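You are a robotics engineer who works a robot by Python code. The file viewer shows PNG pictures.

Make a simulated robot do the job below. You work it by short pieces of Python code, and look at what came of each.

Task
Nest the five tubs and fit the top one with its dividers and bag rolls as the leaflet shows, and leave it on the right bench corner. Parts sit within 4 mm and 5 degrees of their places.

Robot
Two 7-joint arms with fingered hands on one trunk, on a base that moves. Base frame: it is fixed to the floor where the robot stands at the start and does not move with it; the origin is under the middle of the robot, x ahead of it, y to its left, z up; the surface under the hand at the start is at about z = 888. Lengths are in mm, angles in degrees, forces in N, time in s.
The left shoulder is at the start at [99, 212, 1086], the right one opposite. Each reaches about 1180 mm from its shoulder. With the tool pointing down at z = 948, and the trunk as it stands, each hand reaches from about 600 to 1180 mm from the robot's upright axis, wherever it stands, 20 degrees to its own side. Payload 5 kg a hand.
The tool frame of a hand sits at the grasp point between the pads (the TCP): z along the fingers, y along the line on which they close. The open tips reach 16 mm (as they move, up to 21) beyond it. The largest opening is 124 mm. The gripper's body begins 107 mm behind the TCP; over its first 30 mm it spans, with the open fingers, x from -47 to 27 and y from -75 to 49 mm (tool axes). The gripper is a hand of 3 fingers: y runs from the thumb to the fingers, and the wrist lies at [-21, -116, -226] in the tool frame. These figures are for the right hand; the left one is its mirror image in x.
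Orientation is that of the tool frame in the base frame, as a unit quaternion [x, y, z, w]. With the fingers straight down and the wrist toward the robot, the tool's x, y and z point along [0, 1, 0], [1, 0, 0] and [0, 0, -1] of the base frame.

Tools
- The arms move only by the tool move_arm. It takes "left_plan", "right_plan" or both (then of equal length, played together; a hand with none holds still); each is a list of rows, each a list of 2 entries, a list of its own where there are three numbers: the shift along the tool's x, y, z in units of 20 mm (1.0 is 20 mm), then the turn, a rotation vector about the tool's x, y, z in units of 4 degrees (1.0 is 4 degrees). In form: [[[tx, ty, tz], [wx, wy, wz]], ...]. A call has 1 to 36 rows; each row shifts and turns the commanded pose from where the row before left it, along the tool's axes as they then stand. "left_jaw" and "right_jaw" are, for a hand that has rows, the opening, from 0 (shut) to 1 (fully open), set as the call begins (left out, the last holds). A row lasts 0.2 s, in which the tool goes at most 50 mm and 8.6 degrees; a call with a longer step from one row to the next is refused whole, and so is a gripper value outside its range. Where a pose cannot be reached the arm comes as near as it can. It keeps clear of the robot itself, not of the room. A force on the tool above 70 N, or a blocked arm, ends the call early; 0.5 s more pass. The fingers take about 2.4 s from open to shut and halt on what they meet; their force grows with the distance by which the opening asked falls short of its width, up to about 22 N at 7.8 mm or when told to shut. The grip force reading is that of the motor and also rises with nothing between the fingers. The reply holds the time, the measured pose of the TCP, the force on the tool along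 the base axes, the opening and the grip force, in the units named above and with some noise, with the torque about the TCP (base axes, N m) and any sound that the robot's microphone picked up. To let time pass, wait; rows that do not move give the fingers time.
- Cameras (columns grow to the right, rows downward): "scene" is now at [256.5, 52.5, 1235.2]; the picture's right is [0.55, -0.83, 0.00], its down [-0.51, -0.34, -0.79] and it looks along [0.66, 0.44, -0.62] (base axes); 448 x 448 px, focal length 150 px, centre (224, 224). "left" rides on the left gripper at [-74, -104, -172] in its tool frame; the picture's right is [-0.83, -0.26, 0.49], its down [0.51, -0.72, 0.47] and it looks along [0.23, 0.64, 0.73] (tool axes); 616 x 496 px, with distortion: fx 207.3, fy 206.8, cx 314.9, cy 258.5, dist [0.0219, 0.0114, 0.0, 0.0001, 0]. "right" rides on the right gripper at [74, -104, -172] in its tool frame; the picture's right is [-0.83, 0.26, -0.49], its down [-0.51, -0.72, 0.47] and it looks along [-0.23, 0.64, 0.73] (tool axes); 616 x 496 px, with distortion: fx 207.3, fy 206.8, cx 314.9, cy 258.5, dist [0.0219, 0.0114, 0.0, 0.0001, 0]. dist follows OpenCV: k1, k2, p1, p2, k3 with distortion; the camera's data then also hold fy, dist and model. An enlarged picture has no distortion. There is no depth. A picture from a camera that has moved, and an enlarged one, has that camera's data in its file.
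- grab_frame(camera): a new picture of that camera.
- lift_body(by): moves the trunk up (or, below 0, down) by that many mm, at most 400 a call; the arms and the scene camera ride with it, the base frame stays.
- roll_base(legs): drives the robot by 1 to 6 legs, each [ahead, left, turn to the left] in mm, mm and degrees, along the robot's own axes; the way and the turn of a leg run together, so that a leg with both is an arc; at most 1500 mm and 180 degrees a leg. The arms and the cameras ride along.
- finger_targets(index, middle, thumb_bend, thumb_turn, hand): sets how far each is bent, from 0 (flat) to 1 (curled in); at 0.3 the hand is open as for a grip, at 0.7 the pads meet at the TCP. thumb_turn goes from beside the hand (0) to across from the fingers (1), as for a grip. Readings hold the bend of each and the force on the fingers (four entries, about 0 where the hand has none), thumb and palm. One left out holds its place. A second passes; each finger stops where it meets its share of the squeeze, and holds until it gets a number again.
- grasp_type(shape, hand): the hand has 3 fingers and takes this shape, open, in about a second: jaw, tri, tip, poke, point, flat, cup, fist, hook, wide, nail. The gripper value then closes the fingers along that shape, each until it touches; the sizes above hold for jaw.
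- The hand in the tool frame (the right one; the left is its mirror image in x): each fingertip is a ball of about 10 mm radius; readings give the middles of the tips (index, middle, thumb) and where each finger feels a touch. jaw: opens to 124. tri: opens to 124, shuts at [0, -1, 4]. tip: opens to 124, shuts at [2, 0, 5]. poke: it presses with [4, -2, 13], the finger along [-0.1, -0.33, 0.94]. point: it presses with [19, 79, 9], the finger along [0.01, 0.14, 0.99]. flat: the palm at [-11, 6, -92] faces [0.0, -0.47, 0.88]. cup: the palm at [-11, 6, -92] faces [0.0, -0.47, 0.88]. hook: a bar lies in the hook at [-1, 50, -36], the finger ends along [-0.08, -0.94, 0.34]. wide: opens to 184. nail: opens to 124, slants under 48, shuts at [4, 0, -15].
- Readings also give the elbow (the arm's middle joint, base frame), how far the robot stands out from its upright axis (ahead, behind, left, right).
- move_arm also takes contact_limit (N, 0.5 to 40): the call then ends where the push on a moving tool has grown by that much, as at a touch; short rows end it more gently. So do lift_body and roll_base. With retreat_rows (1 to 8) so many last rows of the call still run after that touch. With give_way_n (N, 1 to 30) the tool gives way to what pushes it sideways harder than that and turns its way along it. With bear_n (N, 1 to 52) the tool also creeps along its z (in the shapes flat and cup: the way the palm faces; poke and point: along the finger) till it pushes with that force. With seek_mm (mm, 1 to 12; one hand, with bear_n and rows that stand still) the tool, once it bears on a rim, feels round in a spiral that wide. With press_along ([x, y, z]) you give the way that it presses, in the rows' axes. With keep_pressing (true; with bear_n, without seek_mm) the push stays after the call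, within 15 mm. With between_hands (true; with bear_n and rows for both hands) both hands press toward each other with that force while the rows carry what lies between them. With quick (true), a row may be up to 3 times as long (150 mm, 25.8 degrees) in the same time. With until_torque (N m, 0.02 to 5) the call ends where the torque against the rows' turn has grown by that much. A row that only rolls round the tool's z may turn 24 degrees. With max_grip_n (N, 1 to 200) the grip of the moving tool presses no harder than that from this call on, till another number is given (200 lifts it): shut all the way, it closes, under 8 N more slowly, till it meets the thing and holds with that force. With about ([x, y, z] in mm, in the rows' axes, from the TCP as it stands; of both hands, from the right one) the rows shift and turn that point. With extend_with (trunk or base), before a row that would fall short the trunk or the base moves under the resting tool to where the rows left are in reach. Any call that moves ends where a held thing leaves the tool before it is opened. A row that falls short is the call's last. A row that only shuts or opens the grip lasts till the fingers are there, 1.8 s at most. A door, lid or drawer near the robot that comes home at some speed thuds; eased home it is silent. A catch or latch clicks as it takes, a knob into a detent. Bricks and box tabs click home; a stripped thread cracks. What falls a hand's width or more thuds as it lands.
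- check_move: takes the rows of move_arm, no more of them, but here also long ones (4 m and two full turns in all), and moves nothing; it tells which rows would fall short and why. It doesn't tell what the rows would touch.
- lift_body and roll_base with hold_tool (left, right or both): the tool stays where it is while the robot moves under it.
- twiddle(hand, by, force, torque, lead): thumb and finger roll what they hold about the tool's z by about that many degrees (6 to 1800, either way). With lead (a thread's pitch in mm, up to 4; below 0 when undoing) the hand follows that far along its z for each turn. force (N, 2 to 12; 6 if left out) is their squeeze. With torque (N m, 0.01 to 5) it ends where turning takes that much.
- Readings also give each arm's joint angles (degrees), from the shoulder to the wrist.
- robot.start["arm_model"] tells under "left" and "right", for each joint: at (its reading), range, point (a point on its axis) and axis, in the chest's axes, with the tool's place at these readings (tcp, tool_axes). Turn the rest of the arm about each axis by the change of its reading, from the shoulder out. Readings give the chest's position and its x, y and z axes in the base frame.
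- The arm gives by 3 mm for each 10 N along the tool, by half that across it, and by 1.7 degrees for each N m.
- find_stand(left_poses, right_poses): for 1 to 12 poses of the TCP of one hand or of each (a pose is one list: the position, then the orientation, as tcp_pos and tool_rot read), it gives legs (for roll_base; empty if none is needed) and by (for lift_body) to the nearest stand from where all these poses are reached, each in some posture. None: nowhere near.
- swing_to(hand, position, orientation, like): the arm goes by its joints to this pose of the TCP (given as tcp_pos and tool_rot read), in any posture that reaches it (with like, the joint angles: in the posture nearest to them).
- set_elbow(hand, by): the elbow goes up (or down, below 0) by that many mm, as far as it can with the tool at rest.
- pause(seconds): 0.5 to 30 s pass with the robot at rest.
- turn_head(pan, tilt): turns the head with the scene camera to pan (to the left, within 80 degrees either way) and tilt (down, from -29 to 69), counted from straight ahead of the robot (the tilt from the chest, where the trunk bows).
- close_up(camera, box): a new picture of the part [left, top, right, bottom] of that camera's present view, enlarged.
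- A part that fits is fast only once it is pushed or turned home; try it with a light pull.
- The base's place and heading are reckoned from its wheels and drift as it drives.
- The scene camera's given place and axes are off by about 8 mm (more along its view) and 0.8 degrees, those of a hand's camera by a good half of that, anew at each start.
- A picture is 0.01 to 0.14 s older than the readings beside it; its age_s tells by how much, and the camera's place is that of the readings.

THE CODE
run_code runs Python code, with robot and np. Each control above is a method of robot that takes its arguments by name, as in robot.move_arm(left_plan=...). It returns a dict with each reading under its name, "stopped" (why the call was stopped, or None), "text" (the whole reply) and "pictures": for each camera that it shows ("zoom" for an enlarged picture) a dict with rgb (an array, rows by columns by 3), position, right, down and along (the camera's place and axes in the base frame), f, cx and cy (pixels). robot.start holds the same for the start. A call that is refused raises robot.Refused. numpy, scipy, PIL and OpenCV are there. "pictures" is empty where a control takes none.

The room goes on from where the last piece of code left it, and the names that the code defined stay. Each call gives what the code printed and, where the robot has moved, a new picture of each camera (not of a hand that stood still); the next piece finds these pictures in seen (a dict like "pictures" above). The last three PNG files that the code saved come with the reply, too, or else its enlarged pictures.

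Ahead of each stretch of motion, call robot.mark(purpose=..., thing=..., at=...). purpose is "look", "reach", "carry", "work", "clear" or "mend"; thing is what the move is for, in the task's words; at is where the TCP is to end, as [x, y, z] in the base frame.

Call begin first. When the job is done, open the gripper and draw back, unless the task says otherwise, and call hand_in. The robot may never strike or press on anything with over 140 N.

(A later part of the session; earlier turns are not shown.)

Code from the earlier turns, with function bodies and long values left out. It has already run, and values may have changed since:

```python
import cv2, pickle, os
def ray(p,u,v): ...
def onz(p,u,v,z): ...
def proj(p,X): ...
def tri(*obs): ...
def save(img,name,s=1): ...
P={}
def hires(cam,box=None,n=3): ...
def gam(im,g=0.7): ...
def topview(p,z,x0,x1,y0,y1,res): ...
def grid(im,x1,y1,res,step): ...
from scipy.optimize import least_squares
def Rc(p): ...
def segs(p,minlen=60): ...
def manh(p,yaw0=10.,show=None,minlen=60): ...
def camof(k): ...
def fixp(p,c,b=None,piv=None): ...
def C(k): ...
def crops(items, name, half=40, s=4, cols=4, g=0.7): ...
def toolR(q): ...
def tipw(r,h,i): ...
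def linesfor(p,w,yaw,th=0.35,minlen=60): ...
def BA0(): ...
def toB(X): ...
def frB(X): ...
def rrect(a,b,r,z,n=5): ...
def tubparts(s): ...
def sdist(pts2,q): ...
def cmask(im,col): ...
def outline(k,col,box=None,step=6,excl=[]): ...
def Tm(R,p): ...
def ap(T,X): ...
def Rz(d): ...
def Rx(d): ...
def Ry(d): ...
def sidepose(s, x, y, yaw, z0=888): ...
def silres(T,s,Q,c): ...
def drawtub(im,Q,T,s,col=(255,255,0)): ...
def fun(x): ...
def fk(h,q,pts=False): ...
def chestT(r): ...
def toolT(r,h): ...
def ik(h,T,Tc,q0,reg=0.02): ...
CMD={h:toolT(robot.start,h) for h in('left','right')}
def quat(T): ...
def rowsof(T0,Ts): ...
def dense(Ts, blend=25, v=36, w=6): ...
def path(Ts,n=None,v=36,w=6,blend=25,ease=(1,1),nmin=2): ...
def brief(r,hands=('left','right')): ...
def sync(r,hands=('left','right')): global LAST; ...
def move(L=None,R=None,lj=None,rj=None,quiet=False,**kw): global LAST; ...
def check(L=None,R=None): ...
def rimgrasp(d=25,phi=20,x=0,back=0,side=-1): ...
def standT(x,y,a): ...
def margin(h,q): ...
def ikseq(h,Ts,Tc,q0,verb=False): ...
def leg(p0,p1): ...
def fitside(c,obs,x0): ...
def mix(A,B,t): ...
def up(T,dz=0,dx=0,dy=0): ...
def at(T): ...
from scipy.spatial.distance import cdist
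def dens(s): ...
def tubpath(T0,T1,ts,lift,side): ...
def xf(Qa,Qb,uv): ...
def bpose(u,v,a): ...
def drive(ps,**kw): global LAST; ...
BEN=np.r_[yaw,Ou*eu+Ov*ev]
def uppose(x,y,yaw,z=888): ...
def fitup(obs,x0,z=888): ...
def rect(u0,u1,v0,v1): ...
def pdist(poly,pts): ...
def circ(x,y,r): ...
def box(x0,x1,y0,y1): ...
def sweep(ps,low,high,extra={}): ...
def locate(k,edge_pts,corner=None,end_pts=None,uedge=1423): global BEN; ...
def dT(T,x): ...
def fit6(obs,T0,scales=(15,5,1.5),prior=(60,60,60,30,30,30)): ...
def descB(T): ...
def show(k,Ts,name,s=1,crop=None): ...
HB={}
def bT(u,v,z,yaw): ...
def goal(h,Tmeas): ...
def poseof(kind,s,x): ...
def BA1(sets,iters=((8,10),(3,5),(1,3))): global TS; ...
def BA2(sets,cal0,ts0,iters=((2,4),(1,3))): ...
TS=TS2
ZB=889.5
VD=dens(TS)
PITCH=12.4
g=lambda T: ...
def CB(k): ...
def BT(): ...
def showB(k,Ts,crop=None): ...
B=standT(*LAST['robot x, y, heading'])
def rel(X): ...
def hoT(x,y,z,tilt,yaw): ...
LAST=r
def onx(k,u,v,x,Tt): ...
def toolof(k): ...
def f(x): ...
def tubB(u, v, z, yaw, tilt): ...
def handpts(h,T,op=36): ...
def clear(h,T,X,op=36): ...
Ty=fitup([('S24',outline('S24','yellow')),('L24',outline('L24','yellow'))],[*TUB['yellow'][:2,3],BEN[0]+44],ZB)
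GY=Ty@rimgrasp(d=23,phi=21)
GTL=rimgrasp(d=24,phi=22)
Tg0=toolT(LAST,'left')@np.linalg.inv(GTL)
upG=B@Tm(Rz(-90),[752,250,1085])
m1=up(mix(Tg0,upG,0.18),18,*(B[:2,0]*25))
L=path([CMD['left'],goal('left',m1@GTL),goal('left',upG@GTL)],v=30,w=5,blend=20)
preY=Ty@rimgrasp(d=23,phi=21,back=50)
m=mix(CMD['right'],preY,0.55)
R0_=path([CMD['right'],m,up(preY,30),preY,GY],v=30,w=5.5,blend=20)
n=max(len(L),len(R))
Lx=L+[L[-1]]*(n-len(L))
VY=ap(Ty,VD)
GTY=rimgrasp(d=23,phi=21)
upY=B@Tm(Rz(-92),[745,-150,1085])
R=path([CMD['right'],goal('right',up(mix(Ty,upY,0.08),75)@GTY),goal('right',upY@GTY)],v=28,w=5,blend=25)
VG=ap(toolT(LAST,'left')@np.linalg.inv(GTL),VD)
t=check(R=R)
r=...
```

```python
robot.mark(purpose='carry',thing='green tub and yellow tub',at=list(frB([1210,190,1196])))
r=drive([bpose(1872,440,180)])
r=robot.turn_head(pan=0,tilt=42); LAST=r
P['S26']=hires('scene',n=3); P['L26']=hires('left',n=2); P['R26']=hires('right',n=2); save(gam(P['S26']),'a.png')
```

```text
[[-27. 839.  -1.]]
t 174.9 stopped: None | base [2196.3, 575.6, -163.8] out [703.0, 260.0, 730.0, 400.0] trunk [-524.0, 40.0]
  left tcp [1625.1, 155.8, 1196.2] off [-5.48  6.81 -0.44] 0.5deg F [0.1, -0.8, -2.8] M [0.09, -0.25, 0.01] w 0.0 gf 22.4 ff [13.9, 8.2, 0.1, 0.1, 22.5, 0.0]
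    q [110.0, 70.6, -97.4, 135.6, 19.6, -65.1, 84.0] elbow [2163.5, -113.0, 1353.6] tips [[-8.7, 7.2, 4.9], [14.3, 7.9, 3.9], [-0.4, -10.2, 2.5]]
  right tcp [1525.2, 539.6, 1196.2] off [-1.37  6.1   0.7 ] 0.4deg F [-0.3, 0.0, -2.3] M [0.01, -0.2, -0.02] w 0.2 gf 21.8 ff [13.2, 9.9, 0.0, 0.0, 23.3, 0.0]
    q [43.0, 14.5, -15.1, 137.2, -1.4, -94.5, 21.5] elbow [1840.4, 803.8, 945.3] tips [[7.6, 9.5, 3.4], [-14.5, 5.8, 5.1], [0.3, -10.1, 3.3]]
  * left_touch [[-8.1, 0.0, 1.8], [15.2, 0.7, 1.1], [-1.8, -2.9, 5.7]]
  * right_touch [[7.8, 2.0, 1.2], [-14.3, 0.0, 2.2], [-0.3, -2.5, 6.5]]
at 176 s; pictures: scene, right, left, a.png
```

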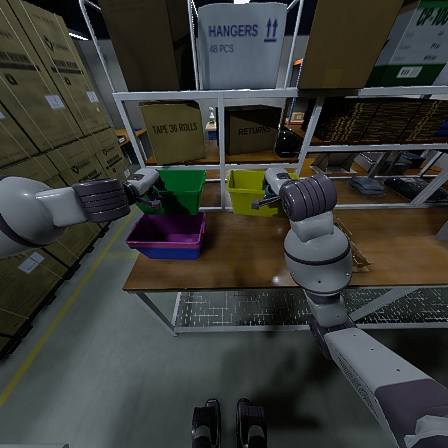

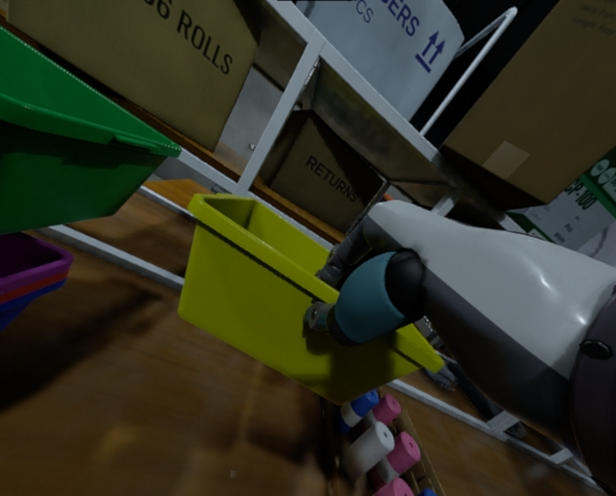

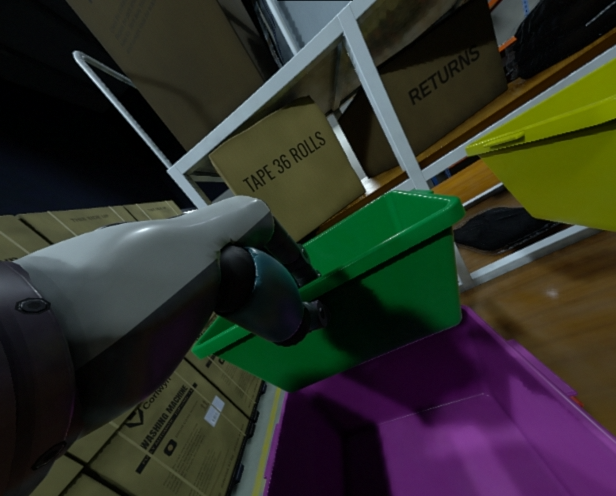

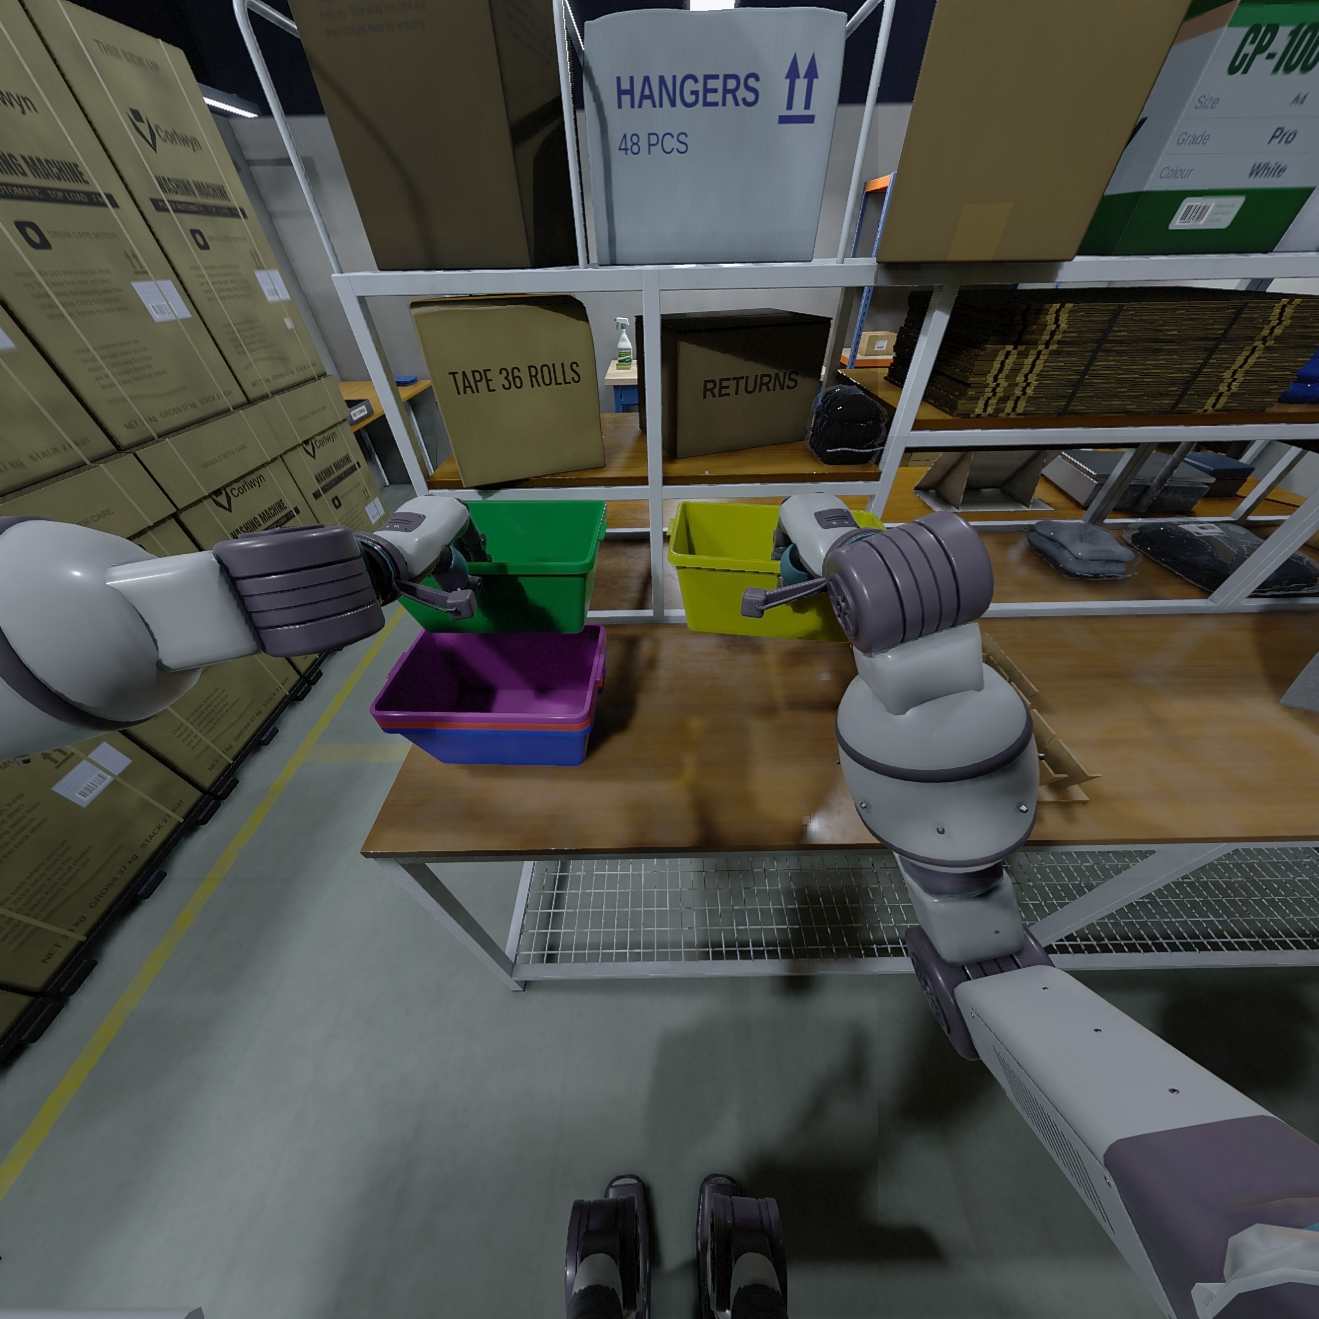

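```python
sync(LAST)
locate('S26',[(361,852),(800,843),(1315,836)],end_pts=[(361,852)])
P['S26z']=hires('scene',box=[115,160,305,270],n=3)
def nestres(T,n,Q,c):
    parts=[ap(T,tubparts(TS)[0])]+[ap(up(T,i*PITCH),pt) for i in(0,n-1) for pt in tubparts(TS)[1:]]
    parts.append(np.vstack([ap(up(T,i*PITCH),tubparts(TS)[1]) for i in(0,n-1)]))
    return np.min([sdist(proj(Q,pt),c) for pt in parts],0)+0.5
def outlineN(k,cols,box=None,step=6,excl=[]):
    P['_']=dict(P[k]); im=cv2.GaussianBlur(P[k]['rgb'],(0,0),0.7)
    m=np.any([cmask(im,c) for c in cols],0); P['_']['rgb']=np.where(m[...,None],np.uint8([10,10,200]),np.uint8([90,90,90])).astype(np.uint8); P['_']['rgb'][P[k]['rgb'].max(2)==0]=0
    return outline('_','blue',box,step,excl)
def fitnest(obs,x0,n):
    Qs={k:C(k) for k,_ in obs}
    f=lambda x:np.concatenate([nestres(uppose(*x,ZB),n,Qs[k],pts) for k,pts in obs])
    x=np.array(x0,float)
    for fs in [10,3,1.2]:
        s=least_squares(f,x,loss='cauchy',f_scale=fs,diff_step=1e-5); x=s.x
    print('nest',x,'bench',toB([x[0],x[1],0])[:2],x[2]-BEN[0],np.median(np.abs(s.fun))); return uppose(*x,ZB)
p=frB([1204,183,0])
NEST=fitnest([('S26z',outlineN('S26z',['blue','purple'],(0,330,700,750))),('L26',outlineN('L26',['purple'],(500,580,1214,993))),('R26',outlineN('R26',['blue','purple'],(0,430,200,700)))],[p[0],p[1],BEN[0]+87.8],3)
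Tg=fit6([(k,outline(k,'green')) for k in('S26z','L26','R26')],toolT(LAST,'left')@np.linalg.inv(GTL))
Ty=fit6([('S26z',outline('S26z','yellow',(660,110,1200,440))),('L26',outline('L26','yellow',(900,100,1214,480))),('R26',outline('R26','yellow',(330,360,900,830)))],toolT(LAST,'right')@np.linalg.inv(GTY))
HB['left']=np.linalg.inv(toolT(LAST,'left'))@Tg; HB['right']=np.linalg.inv(toolT(LAST,'right'))@Ty
for h in HB: print(ap(np.linalg.inv(HB[h]),np.array(LAST[h+'_fingertips'])))
show('S26z',[NEST,up(NEST,2*PITCH),Tg,Ty],'a.png')
save(np.hstack([show('L26',[up(NEST,2*PITCH),Tg,Ty],None),show('R26',[up(NEST,2*PITCH),Tg,Ty],None)]),'b.png',0.7)
Hl=np.linalg.inv(HB['left'])
L=path([CMD['left'],up(NEST,2*PITCH+155)@Hl,up(NEST,2*PITCH+45)@Hl],v=17,w=3,blend=25)
VN=ap(up(NEST,2*PITCH),VD)
print([round(cdist(ap(T@HB['left'],VD),VN).min()) for T in L]); print(check(L=L))
```

```text
BEN [  16.43  524.79 -370.88] robot [1870.98  434.91] 179.77216714443787 res [ 0.84 -1.56  0.72]
nest [1635.43  145.53  104.43] bench [1211.35  181.24] 88.00704134811174 23.458309260116067
fit [-2.39  0.56  1.31 -1.28  0.43  0.03] med 3.08 inl 0.3
fit [ 4.37 -8.37 -4.74 -4.26  1.5  -4.5 ] med 6.44 inl 0.4
[[ -8.92 -81.88 112.25]
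 [ 13.36 -82.16 109.35]
 [ -0.08 -97.19 101.09]]
[[  10.24  -84.8   107.12]
 [ -12.77  -84.76  108.17]
 [   3.19 -100.13   99.42]]
[37, 35, 33, 30, 27, 26, 28, 30, 27, 21, 18, 17, 16, 11, 12, 10]
left hand would fall short: row 6, 7, 8 (row 6: joint 4 at its end (1 is at the shoulder); short by 12.0 mm and 0.0 degrees; the last pose is in reach with the trunk moved by -450.0 mm; with extend_with the robot looks for a place from which the rows are in reach)
left fingertips at the last pose, as now bent (base frame): [[1715.0, 175.0, 1066.0], [1721.0, 154.0, 1068.0], [1732.0, 173.0, 1058.0]]
at 176 s; pictures: scene, a.png, b.png
```

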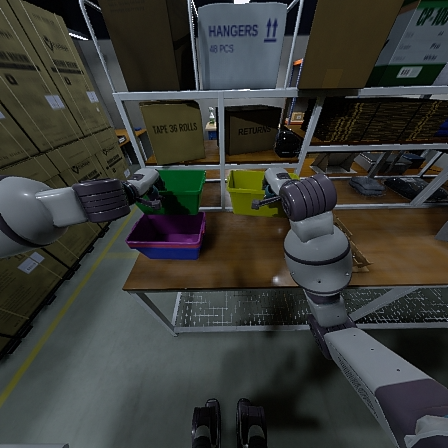

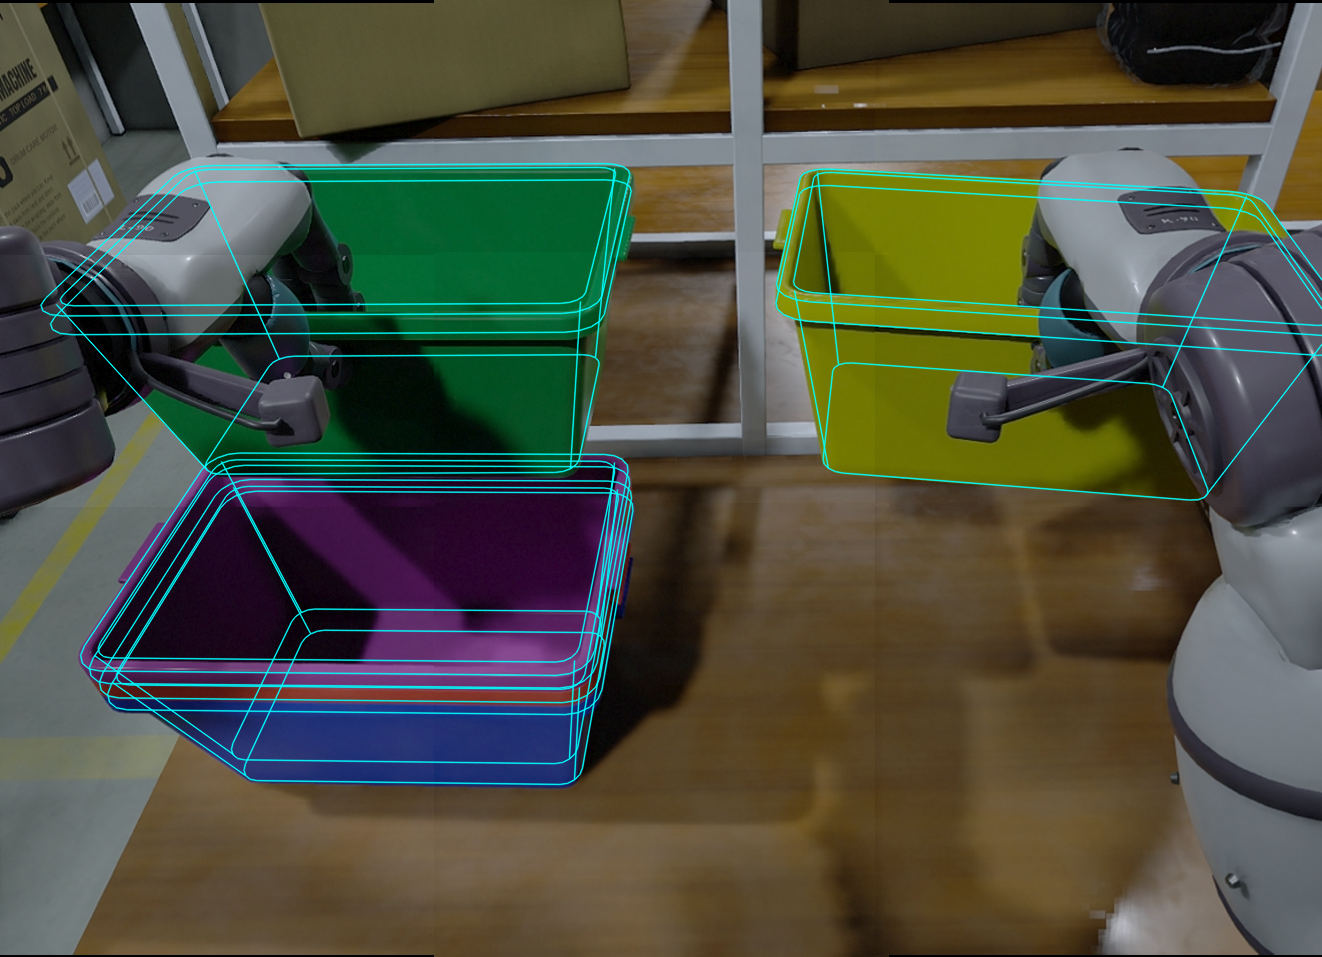

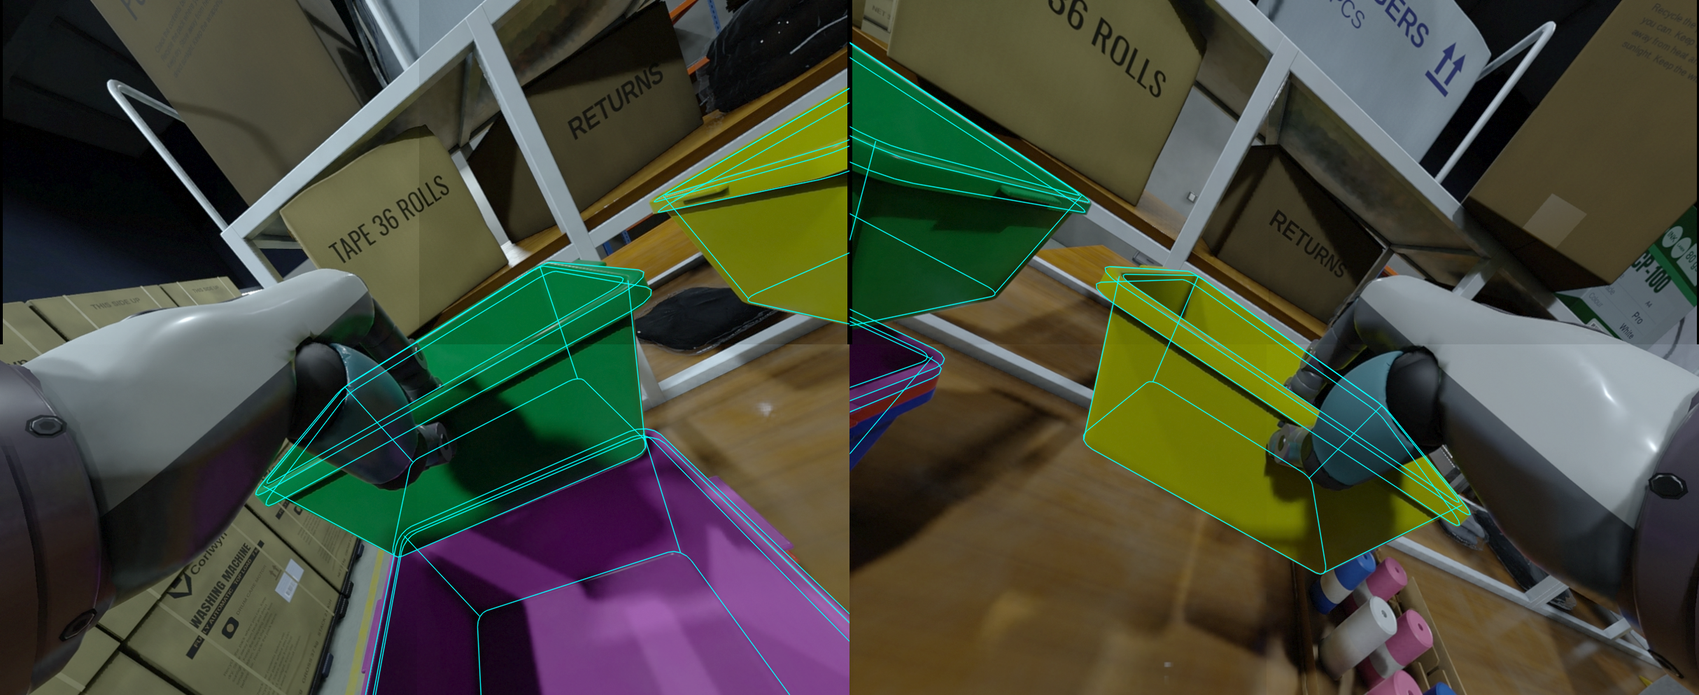

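```python
def inT(n,dz,dy=0,tilt=0): return up(NEST,n*PITCH+dz)@Tm(Rx(tilt),[0,dy,0])
for dy,tl in[(8,-3),(10,-4),(13,-4)]:
    L=path([CMD['left'],inT(2,152,dy,tl)@Hl,inT(2,95,dy*0.4,tl*0.6)@Hl,inT(2,45,0,-1)@Hl],v=17,w=3,blend=20)
    t=check(L=L); print([round(cdist(ap(T@HB['left'],VD),VN).min()) for T in L],t[:150])
    if t.startswith('every'): break
if t.startswith('every'):
    robot.mark(purpose='carry',thing='green tub',at=at(L[-1]))
    r=move(L=L)
```

```text
[37, 34, 30, 26, 21, 20, 23, 20, 16, 13, 12, 12, 9, 10, 8] left hand would fall short: row 6, 7 (row 6: joint 4 at its end (1 is at the shoulder); short by 7.0 mm and 0.0 degrees; the last pose is in reach wit
[37, 34, 30, 25, 20, 18, 21, 16, 16, 12, 11, 11, 9, 10, 8] left hand would fall short: row 7, 9 (row 7: joint 4 at its end (1 is at the shoulder); short by 15.0 mm and 0.0 degrees; the last pose is in reach wi
[37, 34, 29, 25, 19, 17, 19, 14, 14, 11, 10, 10, 9, 10, 8] left hand would fall short: row 7, 9 (row 7: joint 4 at its end (1 is at the shoulder); short by 13.0 mm and 0.0 degrees; the last pose is in reach wi
at 176 s; pictures: scene
```

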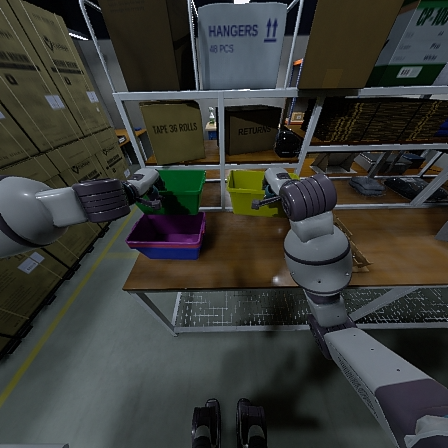

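```python
robot.mark(purpose='carry',thing='green tub',at=at(CMD['left']))
r=robot.lift_body(by=38,hold_tool='both'); brief(r); sync(r); print(r['chest position'],r['chest axes'])
for dy,tl in[(0,0),(6,0),(11,0)]:
    L=path([CMD['left'],inT(2,152,dy,tl)@Hl,inT(2,95,dy*0.6,tl*0.6)@Hl,inT(2,45,0,-1)@Hl],v=17,w=3,blend=20)
    t=check(L=L); print([round(cdist(ap(T@HB['left'],VD),VN).min()) for T in L],t[:150])
    if t.startswith('every'): break
if t.startswith('every'):
    robot.mark(purpose='carry',thing='green tub',at=at(L[-1]))
    r=move(L=L)
```

```text
t 177.5 stopped: None | base [2196.4, 575.4, -163.8] out [703.0, 260.0, 723.0, 411.0] trunk [-562.0, 2.0]
  left tcp [1625.4, 154.0, 1195.6] off [-0.2 -1.4 -0.8] 0.3deg F [-0.2, 0.4, -1.5] M [0.07, -0.19, 0.0] w 0.3 gf 22.2 ff [13.7, 7.5, 0.1, 0.0, 21.6, 0.1]
    q [102.2, 67.8, -103.1, 130.9, 14.8, -62.0, 87.9] elbow [2166.1, -101.3, 1386.0] tips [[-8.7, 7.2, 4.9], [14.3, 7.9, 3.9], [-1.6, -9.8, 2.7]]
  right tcp [1524.9, 538.9, 1195.4] off [-0.8 -0.3 -1.1] 0.0deg F [-0.4, -0.1, -1.4] M [0.06, -0.21, -0.02] w 0.2 gf 22.7 ff [13.1, 9.6, 0.0, 0.0, 22.7, 0.1]
    q [32.3, 15.8, -16.1, 132.6, -2.2, -87.2, 23.3] elbow [1881.9, 833.7, 972.5] tips [[7.6, 9.5, 3.4], [-14.5, 5.8, 5.1], [0.3, -10.1, 3.3]]
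  * left_touch [[-8.4, -0.1, 2.2], [14.2, 1.3, 0.7], [-1.4, -2.7, 5.9]]
  * right_touch [[7.9, 1.9, 1.8], [-14.2, -0.2, 1.4], [0.2, -2.7, 6.0]]
[2208.6, 578.2, 1379.4] [[-0.9523, -0.276, -0.1301], [0.2784, -0.9605, -0.0001], [-0.1249, -0.0363, 0.9915]]
[37, 34, 32, 28, 25, 23, 27, 30, 27, 21, 18, 16, 15, 10, 10, 8] every row is in reach
left fingertips at the last pose, as now bent (base frame): [[1713.0, 176.0, 1068.0], [1719.0, 155.0, 1069.0], [1730.0, 173.0, 1
t 180.9 stopped: None | base [2196.4, 575.4, -163.8] out [689.0, 260.0, 744.0, 412.0] trunk [-562.0, 2.0]
  left tcp [1723.6, 170.1, 1070.1] off [-0.18  0.24  2.07] 0.5deg F [0.2, -0.4, 1.9] M [0.14, -0.24, 0.01] w 0.0 gf 22.5 ff [15.6, 8.6, 0.0, 0.1, 29.0, 0.0]
    q [87.4, 74.0, -110.2, 138.0, -10.7, -62.6, 100.1] elbow [2225.7, -105.8, 1341.4] tips [[-8.7, 7.2, 4.9], [14.3, 7.9, 3.9], [-1.6, -9.8, 2.7]]
  * left_touch [[-7.9, 0.8, 2.1], [14.6, 0.6, 0.6], [-0.9, -4.6, 6.6]]
  * right_touch [[11.6, 2.6, 0.5], [-13.9, -0.4, 2.1], [1.4, -3.1, 7.0]]
  * left joints allow a turn about the tool's z of [60.0, -90.0]
at 181 s; pictures: scene, left
```

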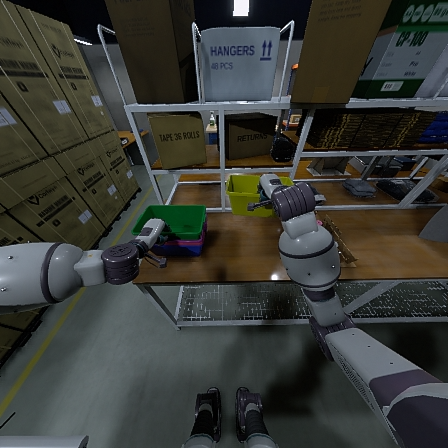

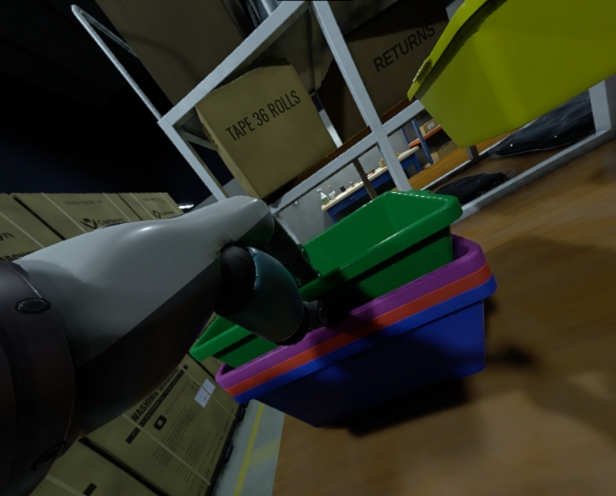

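```python
def release(h):
    T=CMD[h]; bk=-NEST[:2,1]
    Ts=[T,up(T,3,*(bk*1)),up(T,7,*(bk*4)),up(T,10,*(bk*8)),up(T,12,*(bk*12)),up(T,13,*(bk*14)),up(T,13,*(bk*14))]
    return move(**{h[0].upper():Ts,h[0]+'j':0.32 if LAST[h+'_shape']=='jaw' else 0.22})
robot.mark(purpose='clear',thing='green tub',at=at(CMD['left']))
r=release('left')
P['S27']=hires('scene',box=[120,185,220,265],n=1); P['L27']=hires('left',n=2)
show('S27',[up(NEST,3*PITCH)],'a.png',1.6); show('L27',[up(NEST,3*PITCH)],'b.png',0.9)
```

```text
t 184.8 stopped: None | base [2196.4, 575.4, -163.8] out [689.0, 260.0, 748.0, 411.0] trunk [-563.0, 1.0]
  left tcp [1737.5, 172.9, 1081.9] off [ 0.17 -0.45  0.87] 0.2deg F [-0.6, -0.9, 0.1] M [0.0, -0.05, -0.02] w 41.7 gf 0.0 ff [0.1, 0.0, 0.0, 0.1, 0.0, 0.0]
    q [87.6, 75.8, -109.5, 140.6, -9.6, -63.3, 98.7] elbow [2237.8, -106.0, 1343.4] tips [[-8.0, 30.3, 5.4], [14.4, 30.2, 4.6], [-1.6, -30.4, 4.2]]
  * right_touch [[9.7, 1.6, 2.8], [-14.0, -0.5, 1.5], [1.3, -2.6, 4.9]]
  * left joints allow a turn about the tool's z of [50.0, -80.0]
at 185 s; pictures: scene, left, a.png, b.png
```

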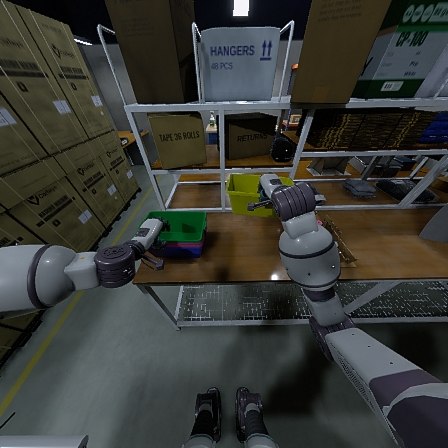

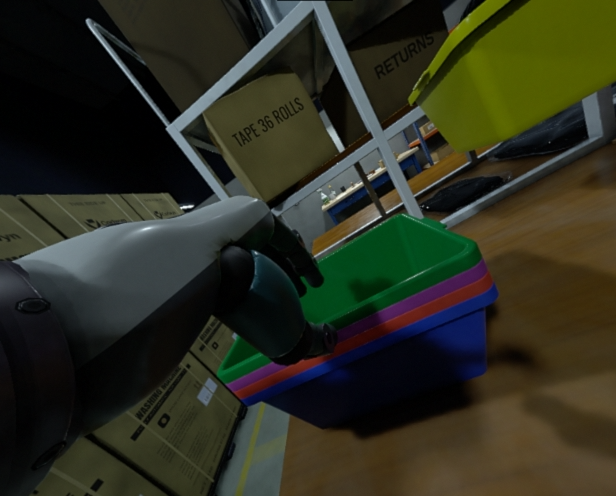

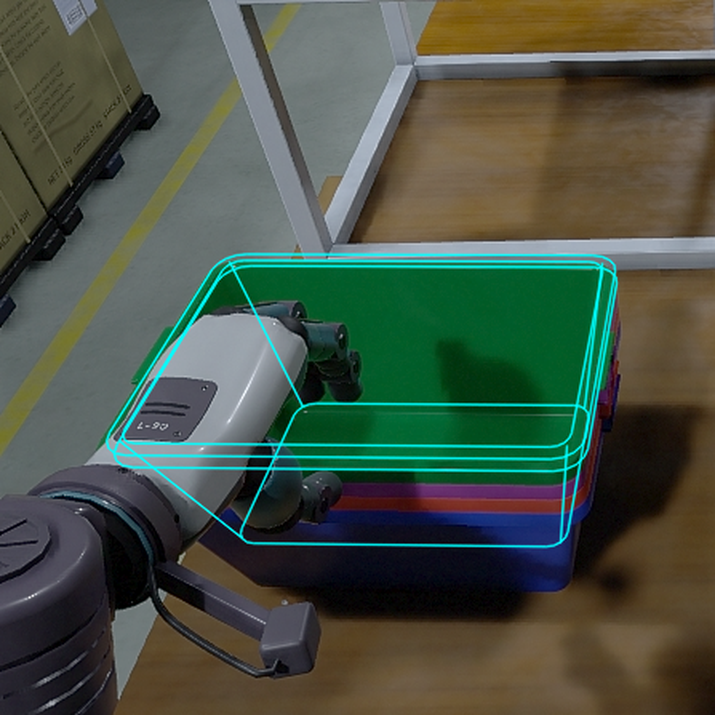

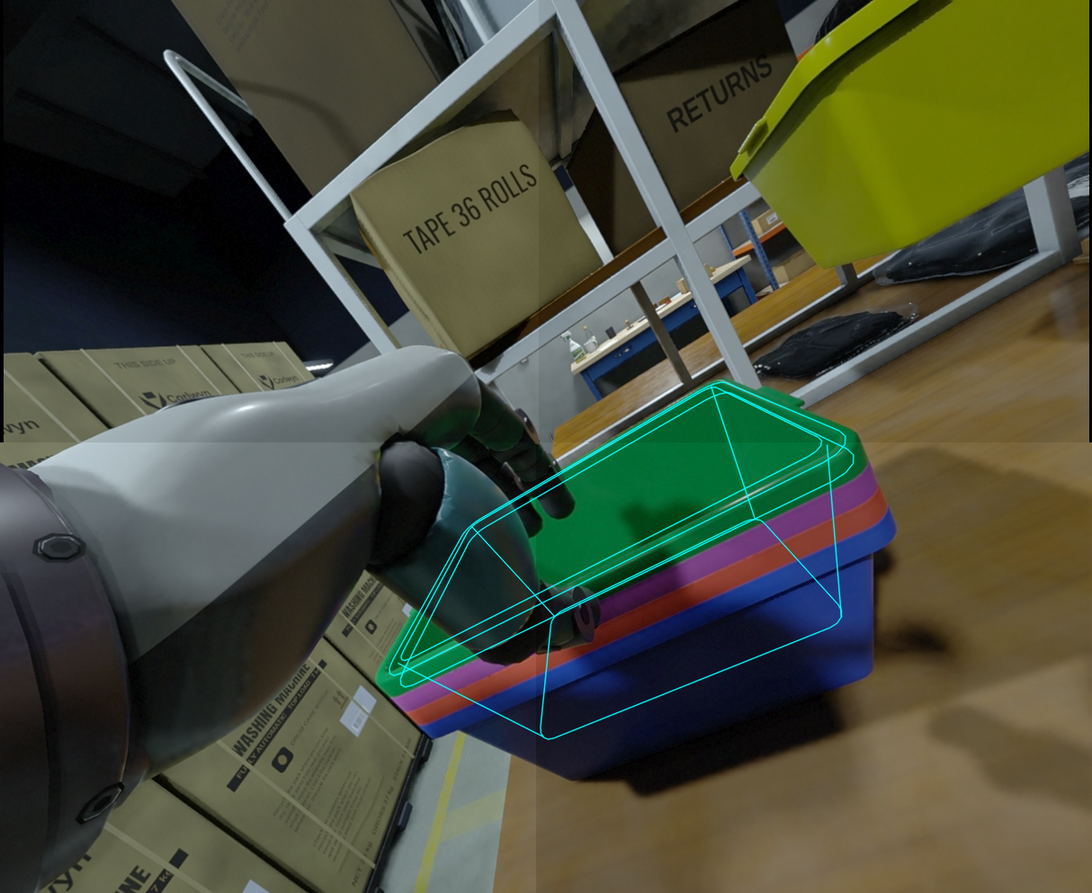

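```python
cols=['blue','purple','green','red']
NEST=fitnest([('S27',outlineN('S27',cols,(60,150,400,380))),('L27',outlineN('L27',cols,(400,400,1020,880)))],[*NEST[:2,3],BEN[0]+88],4)
B=standT(*LAST['robot x, y, heading']); Tc=chestT(LAST)
def downT(p,head,pitch=0,roll=0):
    # tool z down, y along bench heading 'head' measured from the robot's forward (-u)
    return Tm(Rz(BEN[0]+180+head)@Ry(-pitch)@Rx(roll)@np.array([[0,1,0],[1,0,0],[0,0,-1.]]),frB(p))
OBSV=downT([1130,-85,1235],0)
c0=CMD['left']
w=mix(c0,OBSV,0.3); w[:3,3]=frB(toB(c0[:3,3])+[-25,-45,52])
L=path([c0,w,OBSV],v=32,blend=20)
Hr=np.linalg.inv(HB['right'])
over=inT(3,158)@Hr
R=[CMD['right']]*2+path([CMD['right'],over],v=28)
n=max(len(L),len(R)); L+= [L[-1]]*(n-len(L)); R+=[R[-1]]*(n-len(R))
VN=ap(up(NEST,3*PITCH),VD)
print([round(clear('left',a,VN,30)) for a in L]); print([round(clear('left',a,ap(b_@HB['right'],VD),30)) for a,b_ in zip(L,R)]); print([round(cdist(ap(T@HB['right'],VD),VN).min()) for T in R])
t=check(L,R); print(t[:300])
if t.startswith('every'):
    robot.mark(purpose='carry',thing='yellow tub',at=at(R[-1]))
    r=move(L,R)
    P['S28']=hires('scene',box=[115,160,245,270],n=2); P['L28']=hires('left',n=2); P['R28']=hires('right',n=2)
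    Ty=fit6([('S28',outline('S28','yellow')),('L28',outline('L28','yellow')),('R28',outline('R28','yellow',(330,360,900,830)))],toolT(LAST,'right')@HB['right'])
    HB['right']=np.linalg.inv(toolT(LAST,'right'))@Ty
    show('S28',[NEST,up(NEST,3*PITCH),Ty],'a.png')
    save(np.hstack([show('L28',[up(NEST,3*PITCH),Ty],None),show('R28',[up(NEST,3*PITCH),Ty],None)]),'b.png',0.7)
```

```text
nest [1641.39  150.2   102.58] bench [1218.38  184.03] 86.15566824330809 5.895148020405884
[8, 13, 32, 50, 64, 80, 92, 98, 108, 124, 142, 162, 177, 188, 191, 191, 191, 191, 191, 191]
[263, 267, 271, 267, 258, 251, 246, 233, 223, 217, 216, 219, 222, 217, 194, 167, 140, 118, 104, 100]
[127, 127, 122, 106, 80, 56, 34, 22, 22, 22, 22, 22, 22, 21, 21, 22, 23, 31, 38, 40]
every row is in reach
left fingertips at the last pose, as now bent (base frame): [[1602.0, -133.0, 1232.0], [1609.0, -155.0, 1232.0], [1663.0, -122.0, 1232.0]]
right fingertips at the last pose, as now bent (base frame): [[1726.0, 159.0, 1195.0], [1721.0, 182.0, 1194.0], [1736.0, 170.0, 1187.0]]
t 189.1 stopped: None | base [2196.3, 575.4, -163.8] out [817.0, 260.0, 726.0, 282.0] trunk [-563.0, 1.0]
  left tcp [1632.4, -130.8, 1236.2] off [-0.3   2.04  1.2 ] 0.3deg F [-0.2, -0.4, -0.1] M [0.03, 0.01, -0.03] w 41.5 gf 0.1 ff [0.0, 0.0, 0.0, 0.0, 0.1, 0.0]
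    q [113.5, 70.1, -101.5, 89.2, 82.1, -59.0, 22.4] elbow [2191.4, -100.5, 1425.0] tips [[-8.0, 30.3, 5.4], [14.4, 30.2, 4.6], [-1.6, -30.4, 4.2]]
  right tcp [1730.1, 170.2, 1195.5] off [-0.16  0.69  1.12] 0.3deg F [-0.2, -0.1, -2.6] M [0.04, -0.21, -0.01] w 0.2 gf 22.1 ff [11.7, 7.2, 0.0, 0.0, 19.3, 0.0]
    q [60.1, -3.4, -71.5, 114.0, -21.0, -109.1, 61.4] elbow [1781.1, 612.8, 1101.8] tips [[9.2, 7.4, 4.2], [-16.7, 5.8, 3.8], [1.2, -8.3, 3.4]]
  * right_touch [[10.4, 1.2, 1.9], [-15.5, -0.1, 1.8], [1.2, -2.9, 5.4]]
  * left joints allow a turn about the tool's z of [120.0, -170.0]
  * right joints allow a turn about the tool's z of [40.0, -280.0]
fit [-1.85  0.94  0.22 -0.5   0.07  0.67] med 2.93 inl 0.43
at 189 s; pictures: scene, right, left, a.png, b.png
```

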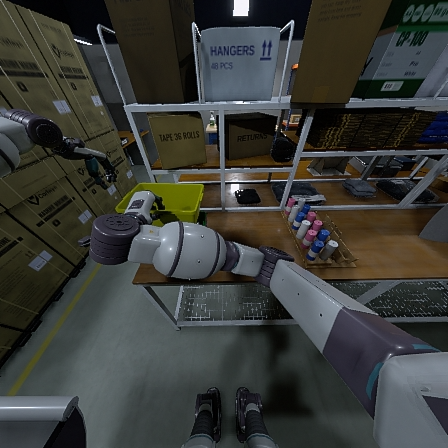

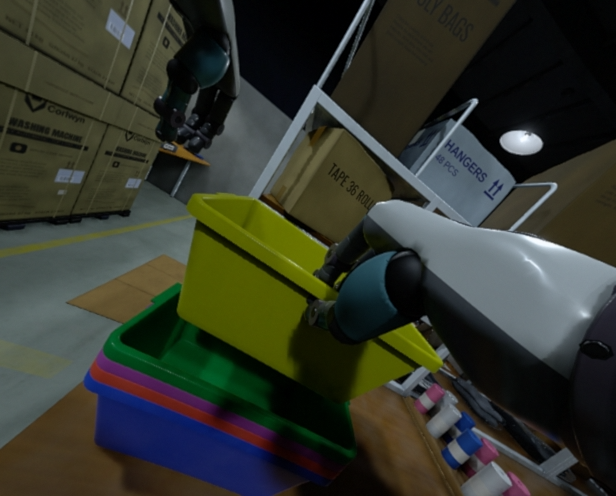

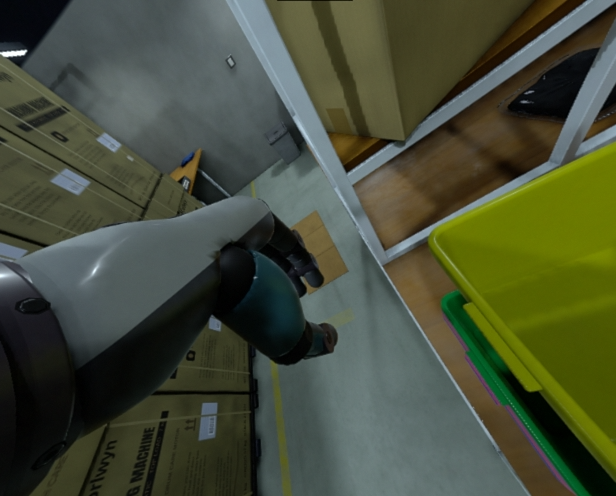

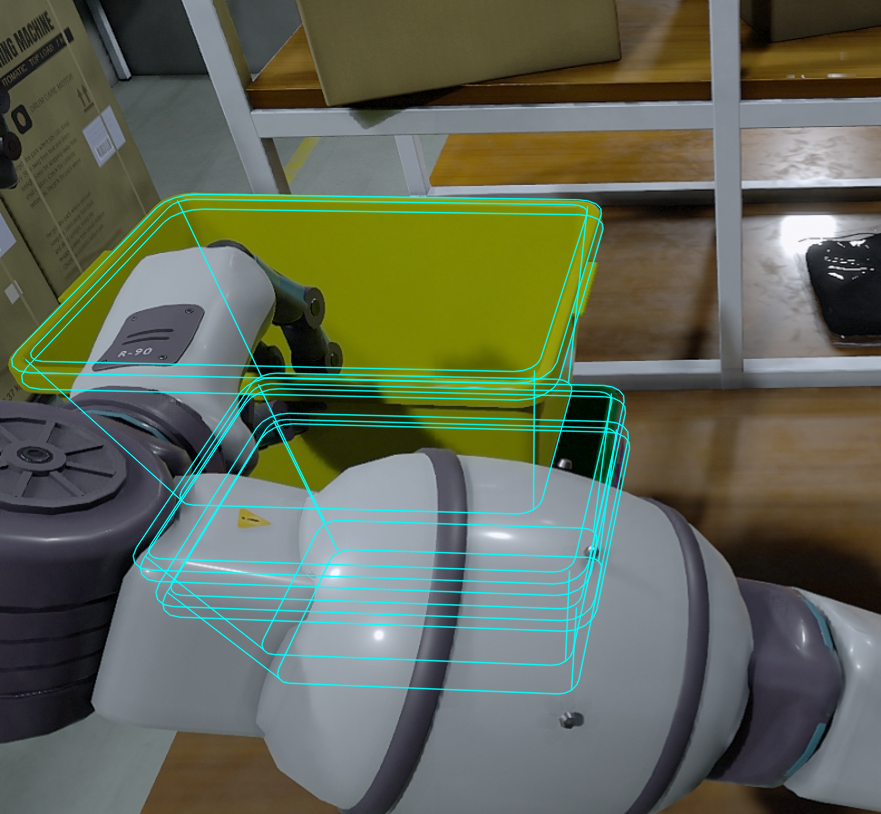

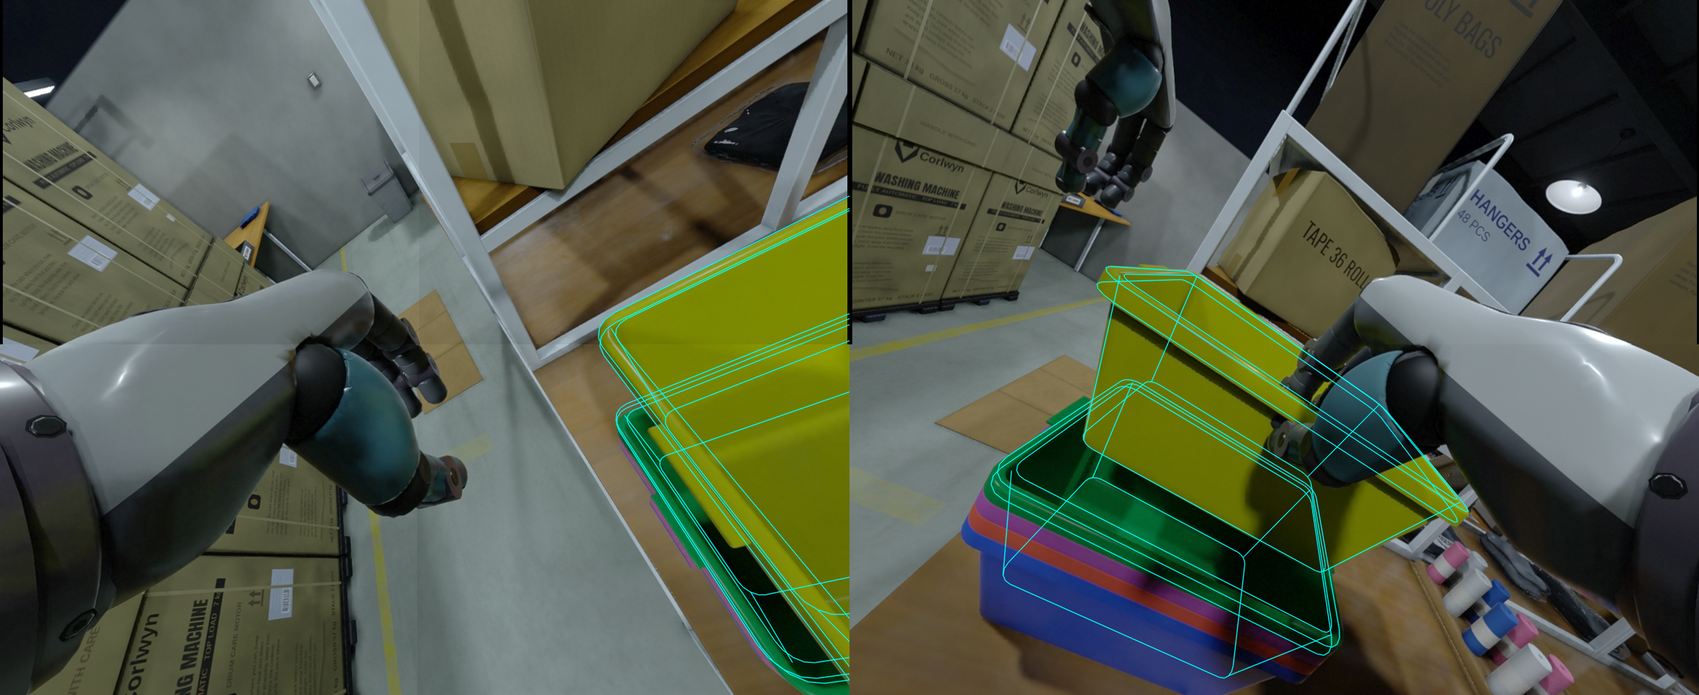

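```python
CT={}
for h in('left','right'):
    pp=robot.grab_frame(camera=h); CT[h]=np.linalg.inv(toolT(LAST,h))@Tm(Rc(pp['pictures'][h]),pp['pictures'][h]['position'])
    K0={a:b for a,b in pp['pictures'][h].items() if a!='rgb'}
print(CT)
def camat(h,T):
    M=T@CT[h]; q=dict(K0); q.update(position=M[:3,3],right=M[:3,0],down=M[:3,1],along=M[:3,2]); return q
TOP=up(NEST,4*PITCH)
look=ap(TOP,np.vstack([rrect(152,103,20,134),rrect(130,85,5,190)]))
flo=ap(TOP,rrect(118,68,5,3))
def score(x):
    T=downT(x[:3],*x[3:]); q=camat('left',T); uv=proj(q,look)
    pen=np.maximum(0,350-uv[:,0]).max()+np.maximum(0,uv[:,0]-600).max()+np.maximum(0,15-uv[:,1]).max()+np.maximum(0,uv[:,1]-480).max()
    p,rad=handpts('left',T,30); pb=toB(p)
    pen+=3*np.maximum(0,(pb[:,1]+rad)+10).max()+3*np.maximum(0,1000-(pb[:,0]-rad)).max()
    c=toB(q['position']); el=np.degrees(np.arctan2(np.hypot(c[0]-1218,c[1]-184),c[2]-940))
    return pen+1.0*el+0.06*np.linalg.norm(c-[1218,184,940])+0.15*np.linalg.norm(x[3:])
from scipy.optimize import minimize
res=[]
for h0 in(-60,-30,0,30):
    s=minimize(score,[1150,-100,1235,h0,0,10],method='Nelder-Mead',options=dict(maxiter=1500,initial_simplex=np.array([1150,-100,1235,h0,0,10.])+np.vstack([np.zeros(6),np.diag([40,40,40,15,15,15])])))
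    T=downT(s.x[:3],*s.x[3:]); q,e,pts=ik('left',T,Tc,LAST['left_joint angles'])
    print(round(s.fun,1),np.round(s.x),np.round(toB(camat('left',T)['position'])),np.round(q),round(e,1)); res.append((s.fun,T))
```

```text
{'left': array([[  -0.83,    0.51,    0.23,  -73.16],
       [  -0.26,   -0.72,    0.64, -103.49],
       [   0.49,    0.47,    0.73, -172.61],
       [   0.  ,    0.  ,    0.  ,    1.  ]]), 'right': array([[  -0.83,   -0.51,   -0.23,   72.93],
       [   0.26,   -0.72,    0.64, -103.1 ],
       [  -0.49,    0.47,    0.73, -173.3 ],
       [   0.  ,    0.  ,    0.  ,    1.  ]])}
65.6 [1134.  -92. 1246.  -42.  -32.   -3.] [1174.  -41. 1450.] [110.  50. -99.  57. 101. -93. -33.] 0.0
60.5 [1171.  -36. 1269.  -10.  -10.  -19.] [1242.  -35. 1471.] [111.  69. -96.  82. 108. -70.   9.] 0.0
60.6 [1180.  -41. 1274.  -12.   -9.  -16.] [1255.  -35. 1475.] [112.  70. -96.  84. 107. -70.   8.] 0.0
64.2 [1229.  -57. 1266.   36.  -24.  -19.] [1236.  -35. 1479.] [ 118.   76. -101.   96.   93.  -79.   66.] 0.0
at 189 s; pictures: none, as the robot has not moved
```

```python
OBSV=res[1][1]
Hr=np.linalg.inv(HB['right']); print(ap(Hr,np.array(LAST['right_fingertips'])))
R=path([CMD['right'],goal('right',inT(3,110)@Hr),goal('right',inT(3,49,0,-1)@Hr)],v=15,w=3,blend=12)
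L=[CMD['left']]*2+path([CMD['left'],OBSV],n=len(R)-2)
print([round(clear('left',a,ap(b_@HB['right'],VD),30)) for a,b_ in zip(L,R)])
t=check(L,R); print(t[:200])
if t.startswith('every'):
    robot.mark(purpose='carry',thing='yellow tub',at=at(R[-1]))
    r=move(L,R)
    if not r['stopped'] and r['right_wrist_force'][2]<4:
        robot.mark(purpose='clear',thing='yellow tub',at=at(up(CMD['right'],13)))
        r=release('right')
    P['L29']=hires('left',n=2); P['R29']=hires('right',n=2)
    show('L29',[up(NEST,4*PITCH)],'a.png'); show('R29',[up(NEST,4*PITCH)],'b.png',0.9)
    P['S29t']=hires('scene',box=[275,190,365,280],n=2); save(gam(P['S29t']),'c.png',1.3)
```

```text
[[ -9.64 -85.02 109.35]
 [ 16.31 -84.85 109.53]
 [ -0.53 -97.58 100.95]]
[98, 99, 102, 103, 105, 111, 120, 131, 143, 150, 152]
every row is in reach
left fingertips at the last pose, as now bent (base frame): [[1628.0, -67.0, 1263.0], [1632.0, -89.0, 1256.0], [1689.0, -68.0, 1272.0]]
right fingertips at the last pose, as now 
t 191.7 stopped: None | base [2196.4, 575.4, -163.8] out [784.0, 260.0, 726.0, 281.0] trunk [-563.0, 1.0]
  left tcp [1658.3, -73.6, 1271.4] off [0.56 0.92 2.45] 0.3deg F [0.1, 0.5, -0.3] M [-0.05, -0.01, 0.01] w 41.5 gf 0.0 ff [0.0, 0.0, 0.0, 0.0, 0.1, 0.0]
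    q [111.6, 68.9, -95.9, 82.4, 108.1, -69.5, 9.5] elbow [2183.1, -102.1, 1428.2] tips [[-8.0, 30.3, 5.4], [14.4, 30.2, 4.6], [-1.6, -30.4, 4.2]]
  right tcp [1731.0, 170.4, 1085.8] off [0.71 0.95 0.98] 0.1deg F [1.0, 0.4, -2.5] M [0.06, -0.21, 0.06] w 0.2 gf 21.9 ff [11.1, 8.3, 0.0, 0.0, 20.1, 0.0]
    q [55.2, 0.3, -78.7, 109.9, -24.1, -103.7, 69.8] elbow [1795.7, 647.6, 1068.3] tips [[9.2, 7.4, 4.2], [-16.7, 5.8, 3.8], [1.2, -8.3, 3.4]]
  * right_touch [[9.8, 2.4, 1.7], [-16.5, -0.1, 2.0], [1.2, -3.1, 5.1]]
  * left joints allow a turn about the tool's z of [90.0, -140.0]
  * right joints allow a turn about the tool's z of [60.0, -290.0]
t 195.2 stopped: None | base [2196.4, 575.4, -163.8] out [784.0, 260.0, 726.0, 279.0] trunk [-563.0, 1.0]
  right tcp [1745.2, 172.6, 1097.4] off [ 1.24  0.1  -0.42] 0.3deg F [-0.1, -0.9, 0.2] M [0.01, -0.02, 0.03] w 40.4 gf 0.0 ff [0.1, 0.1, 0.0, 0.1, 0.0, 0.1]
    q [55.8, -0.5, -79.0, 111.5, -24.1, -106.1, 69.1] elbow [1797.9, 636.3, 1069.9] tips [[8.2, 30.1, 5.3], [-15.4, 30.2, 5.2], [0.1, -32.5, 4.1]]
  * right joints allow a turn about the tool's z of [50.0, -290.0]
at 195 s; pictures: scene, right, left, a.png, b.png, c.png
```

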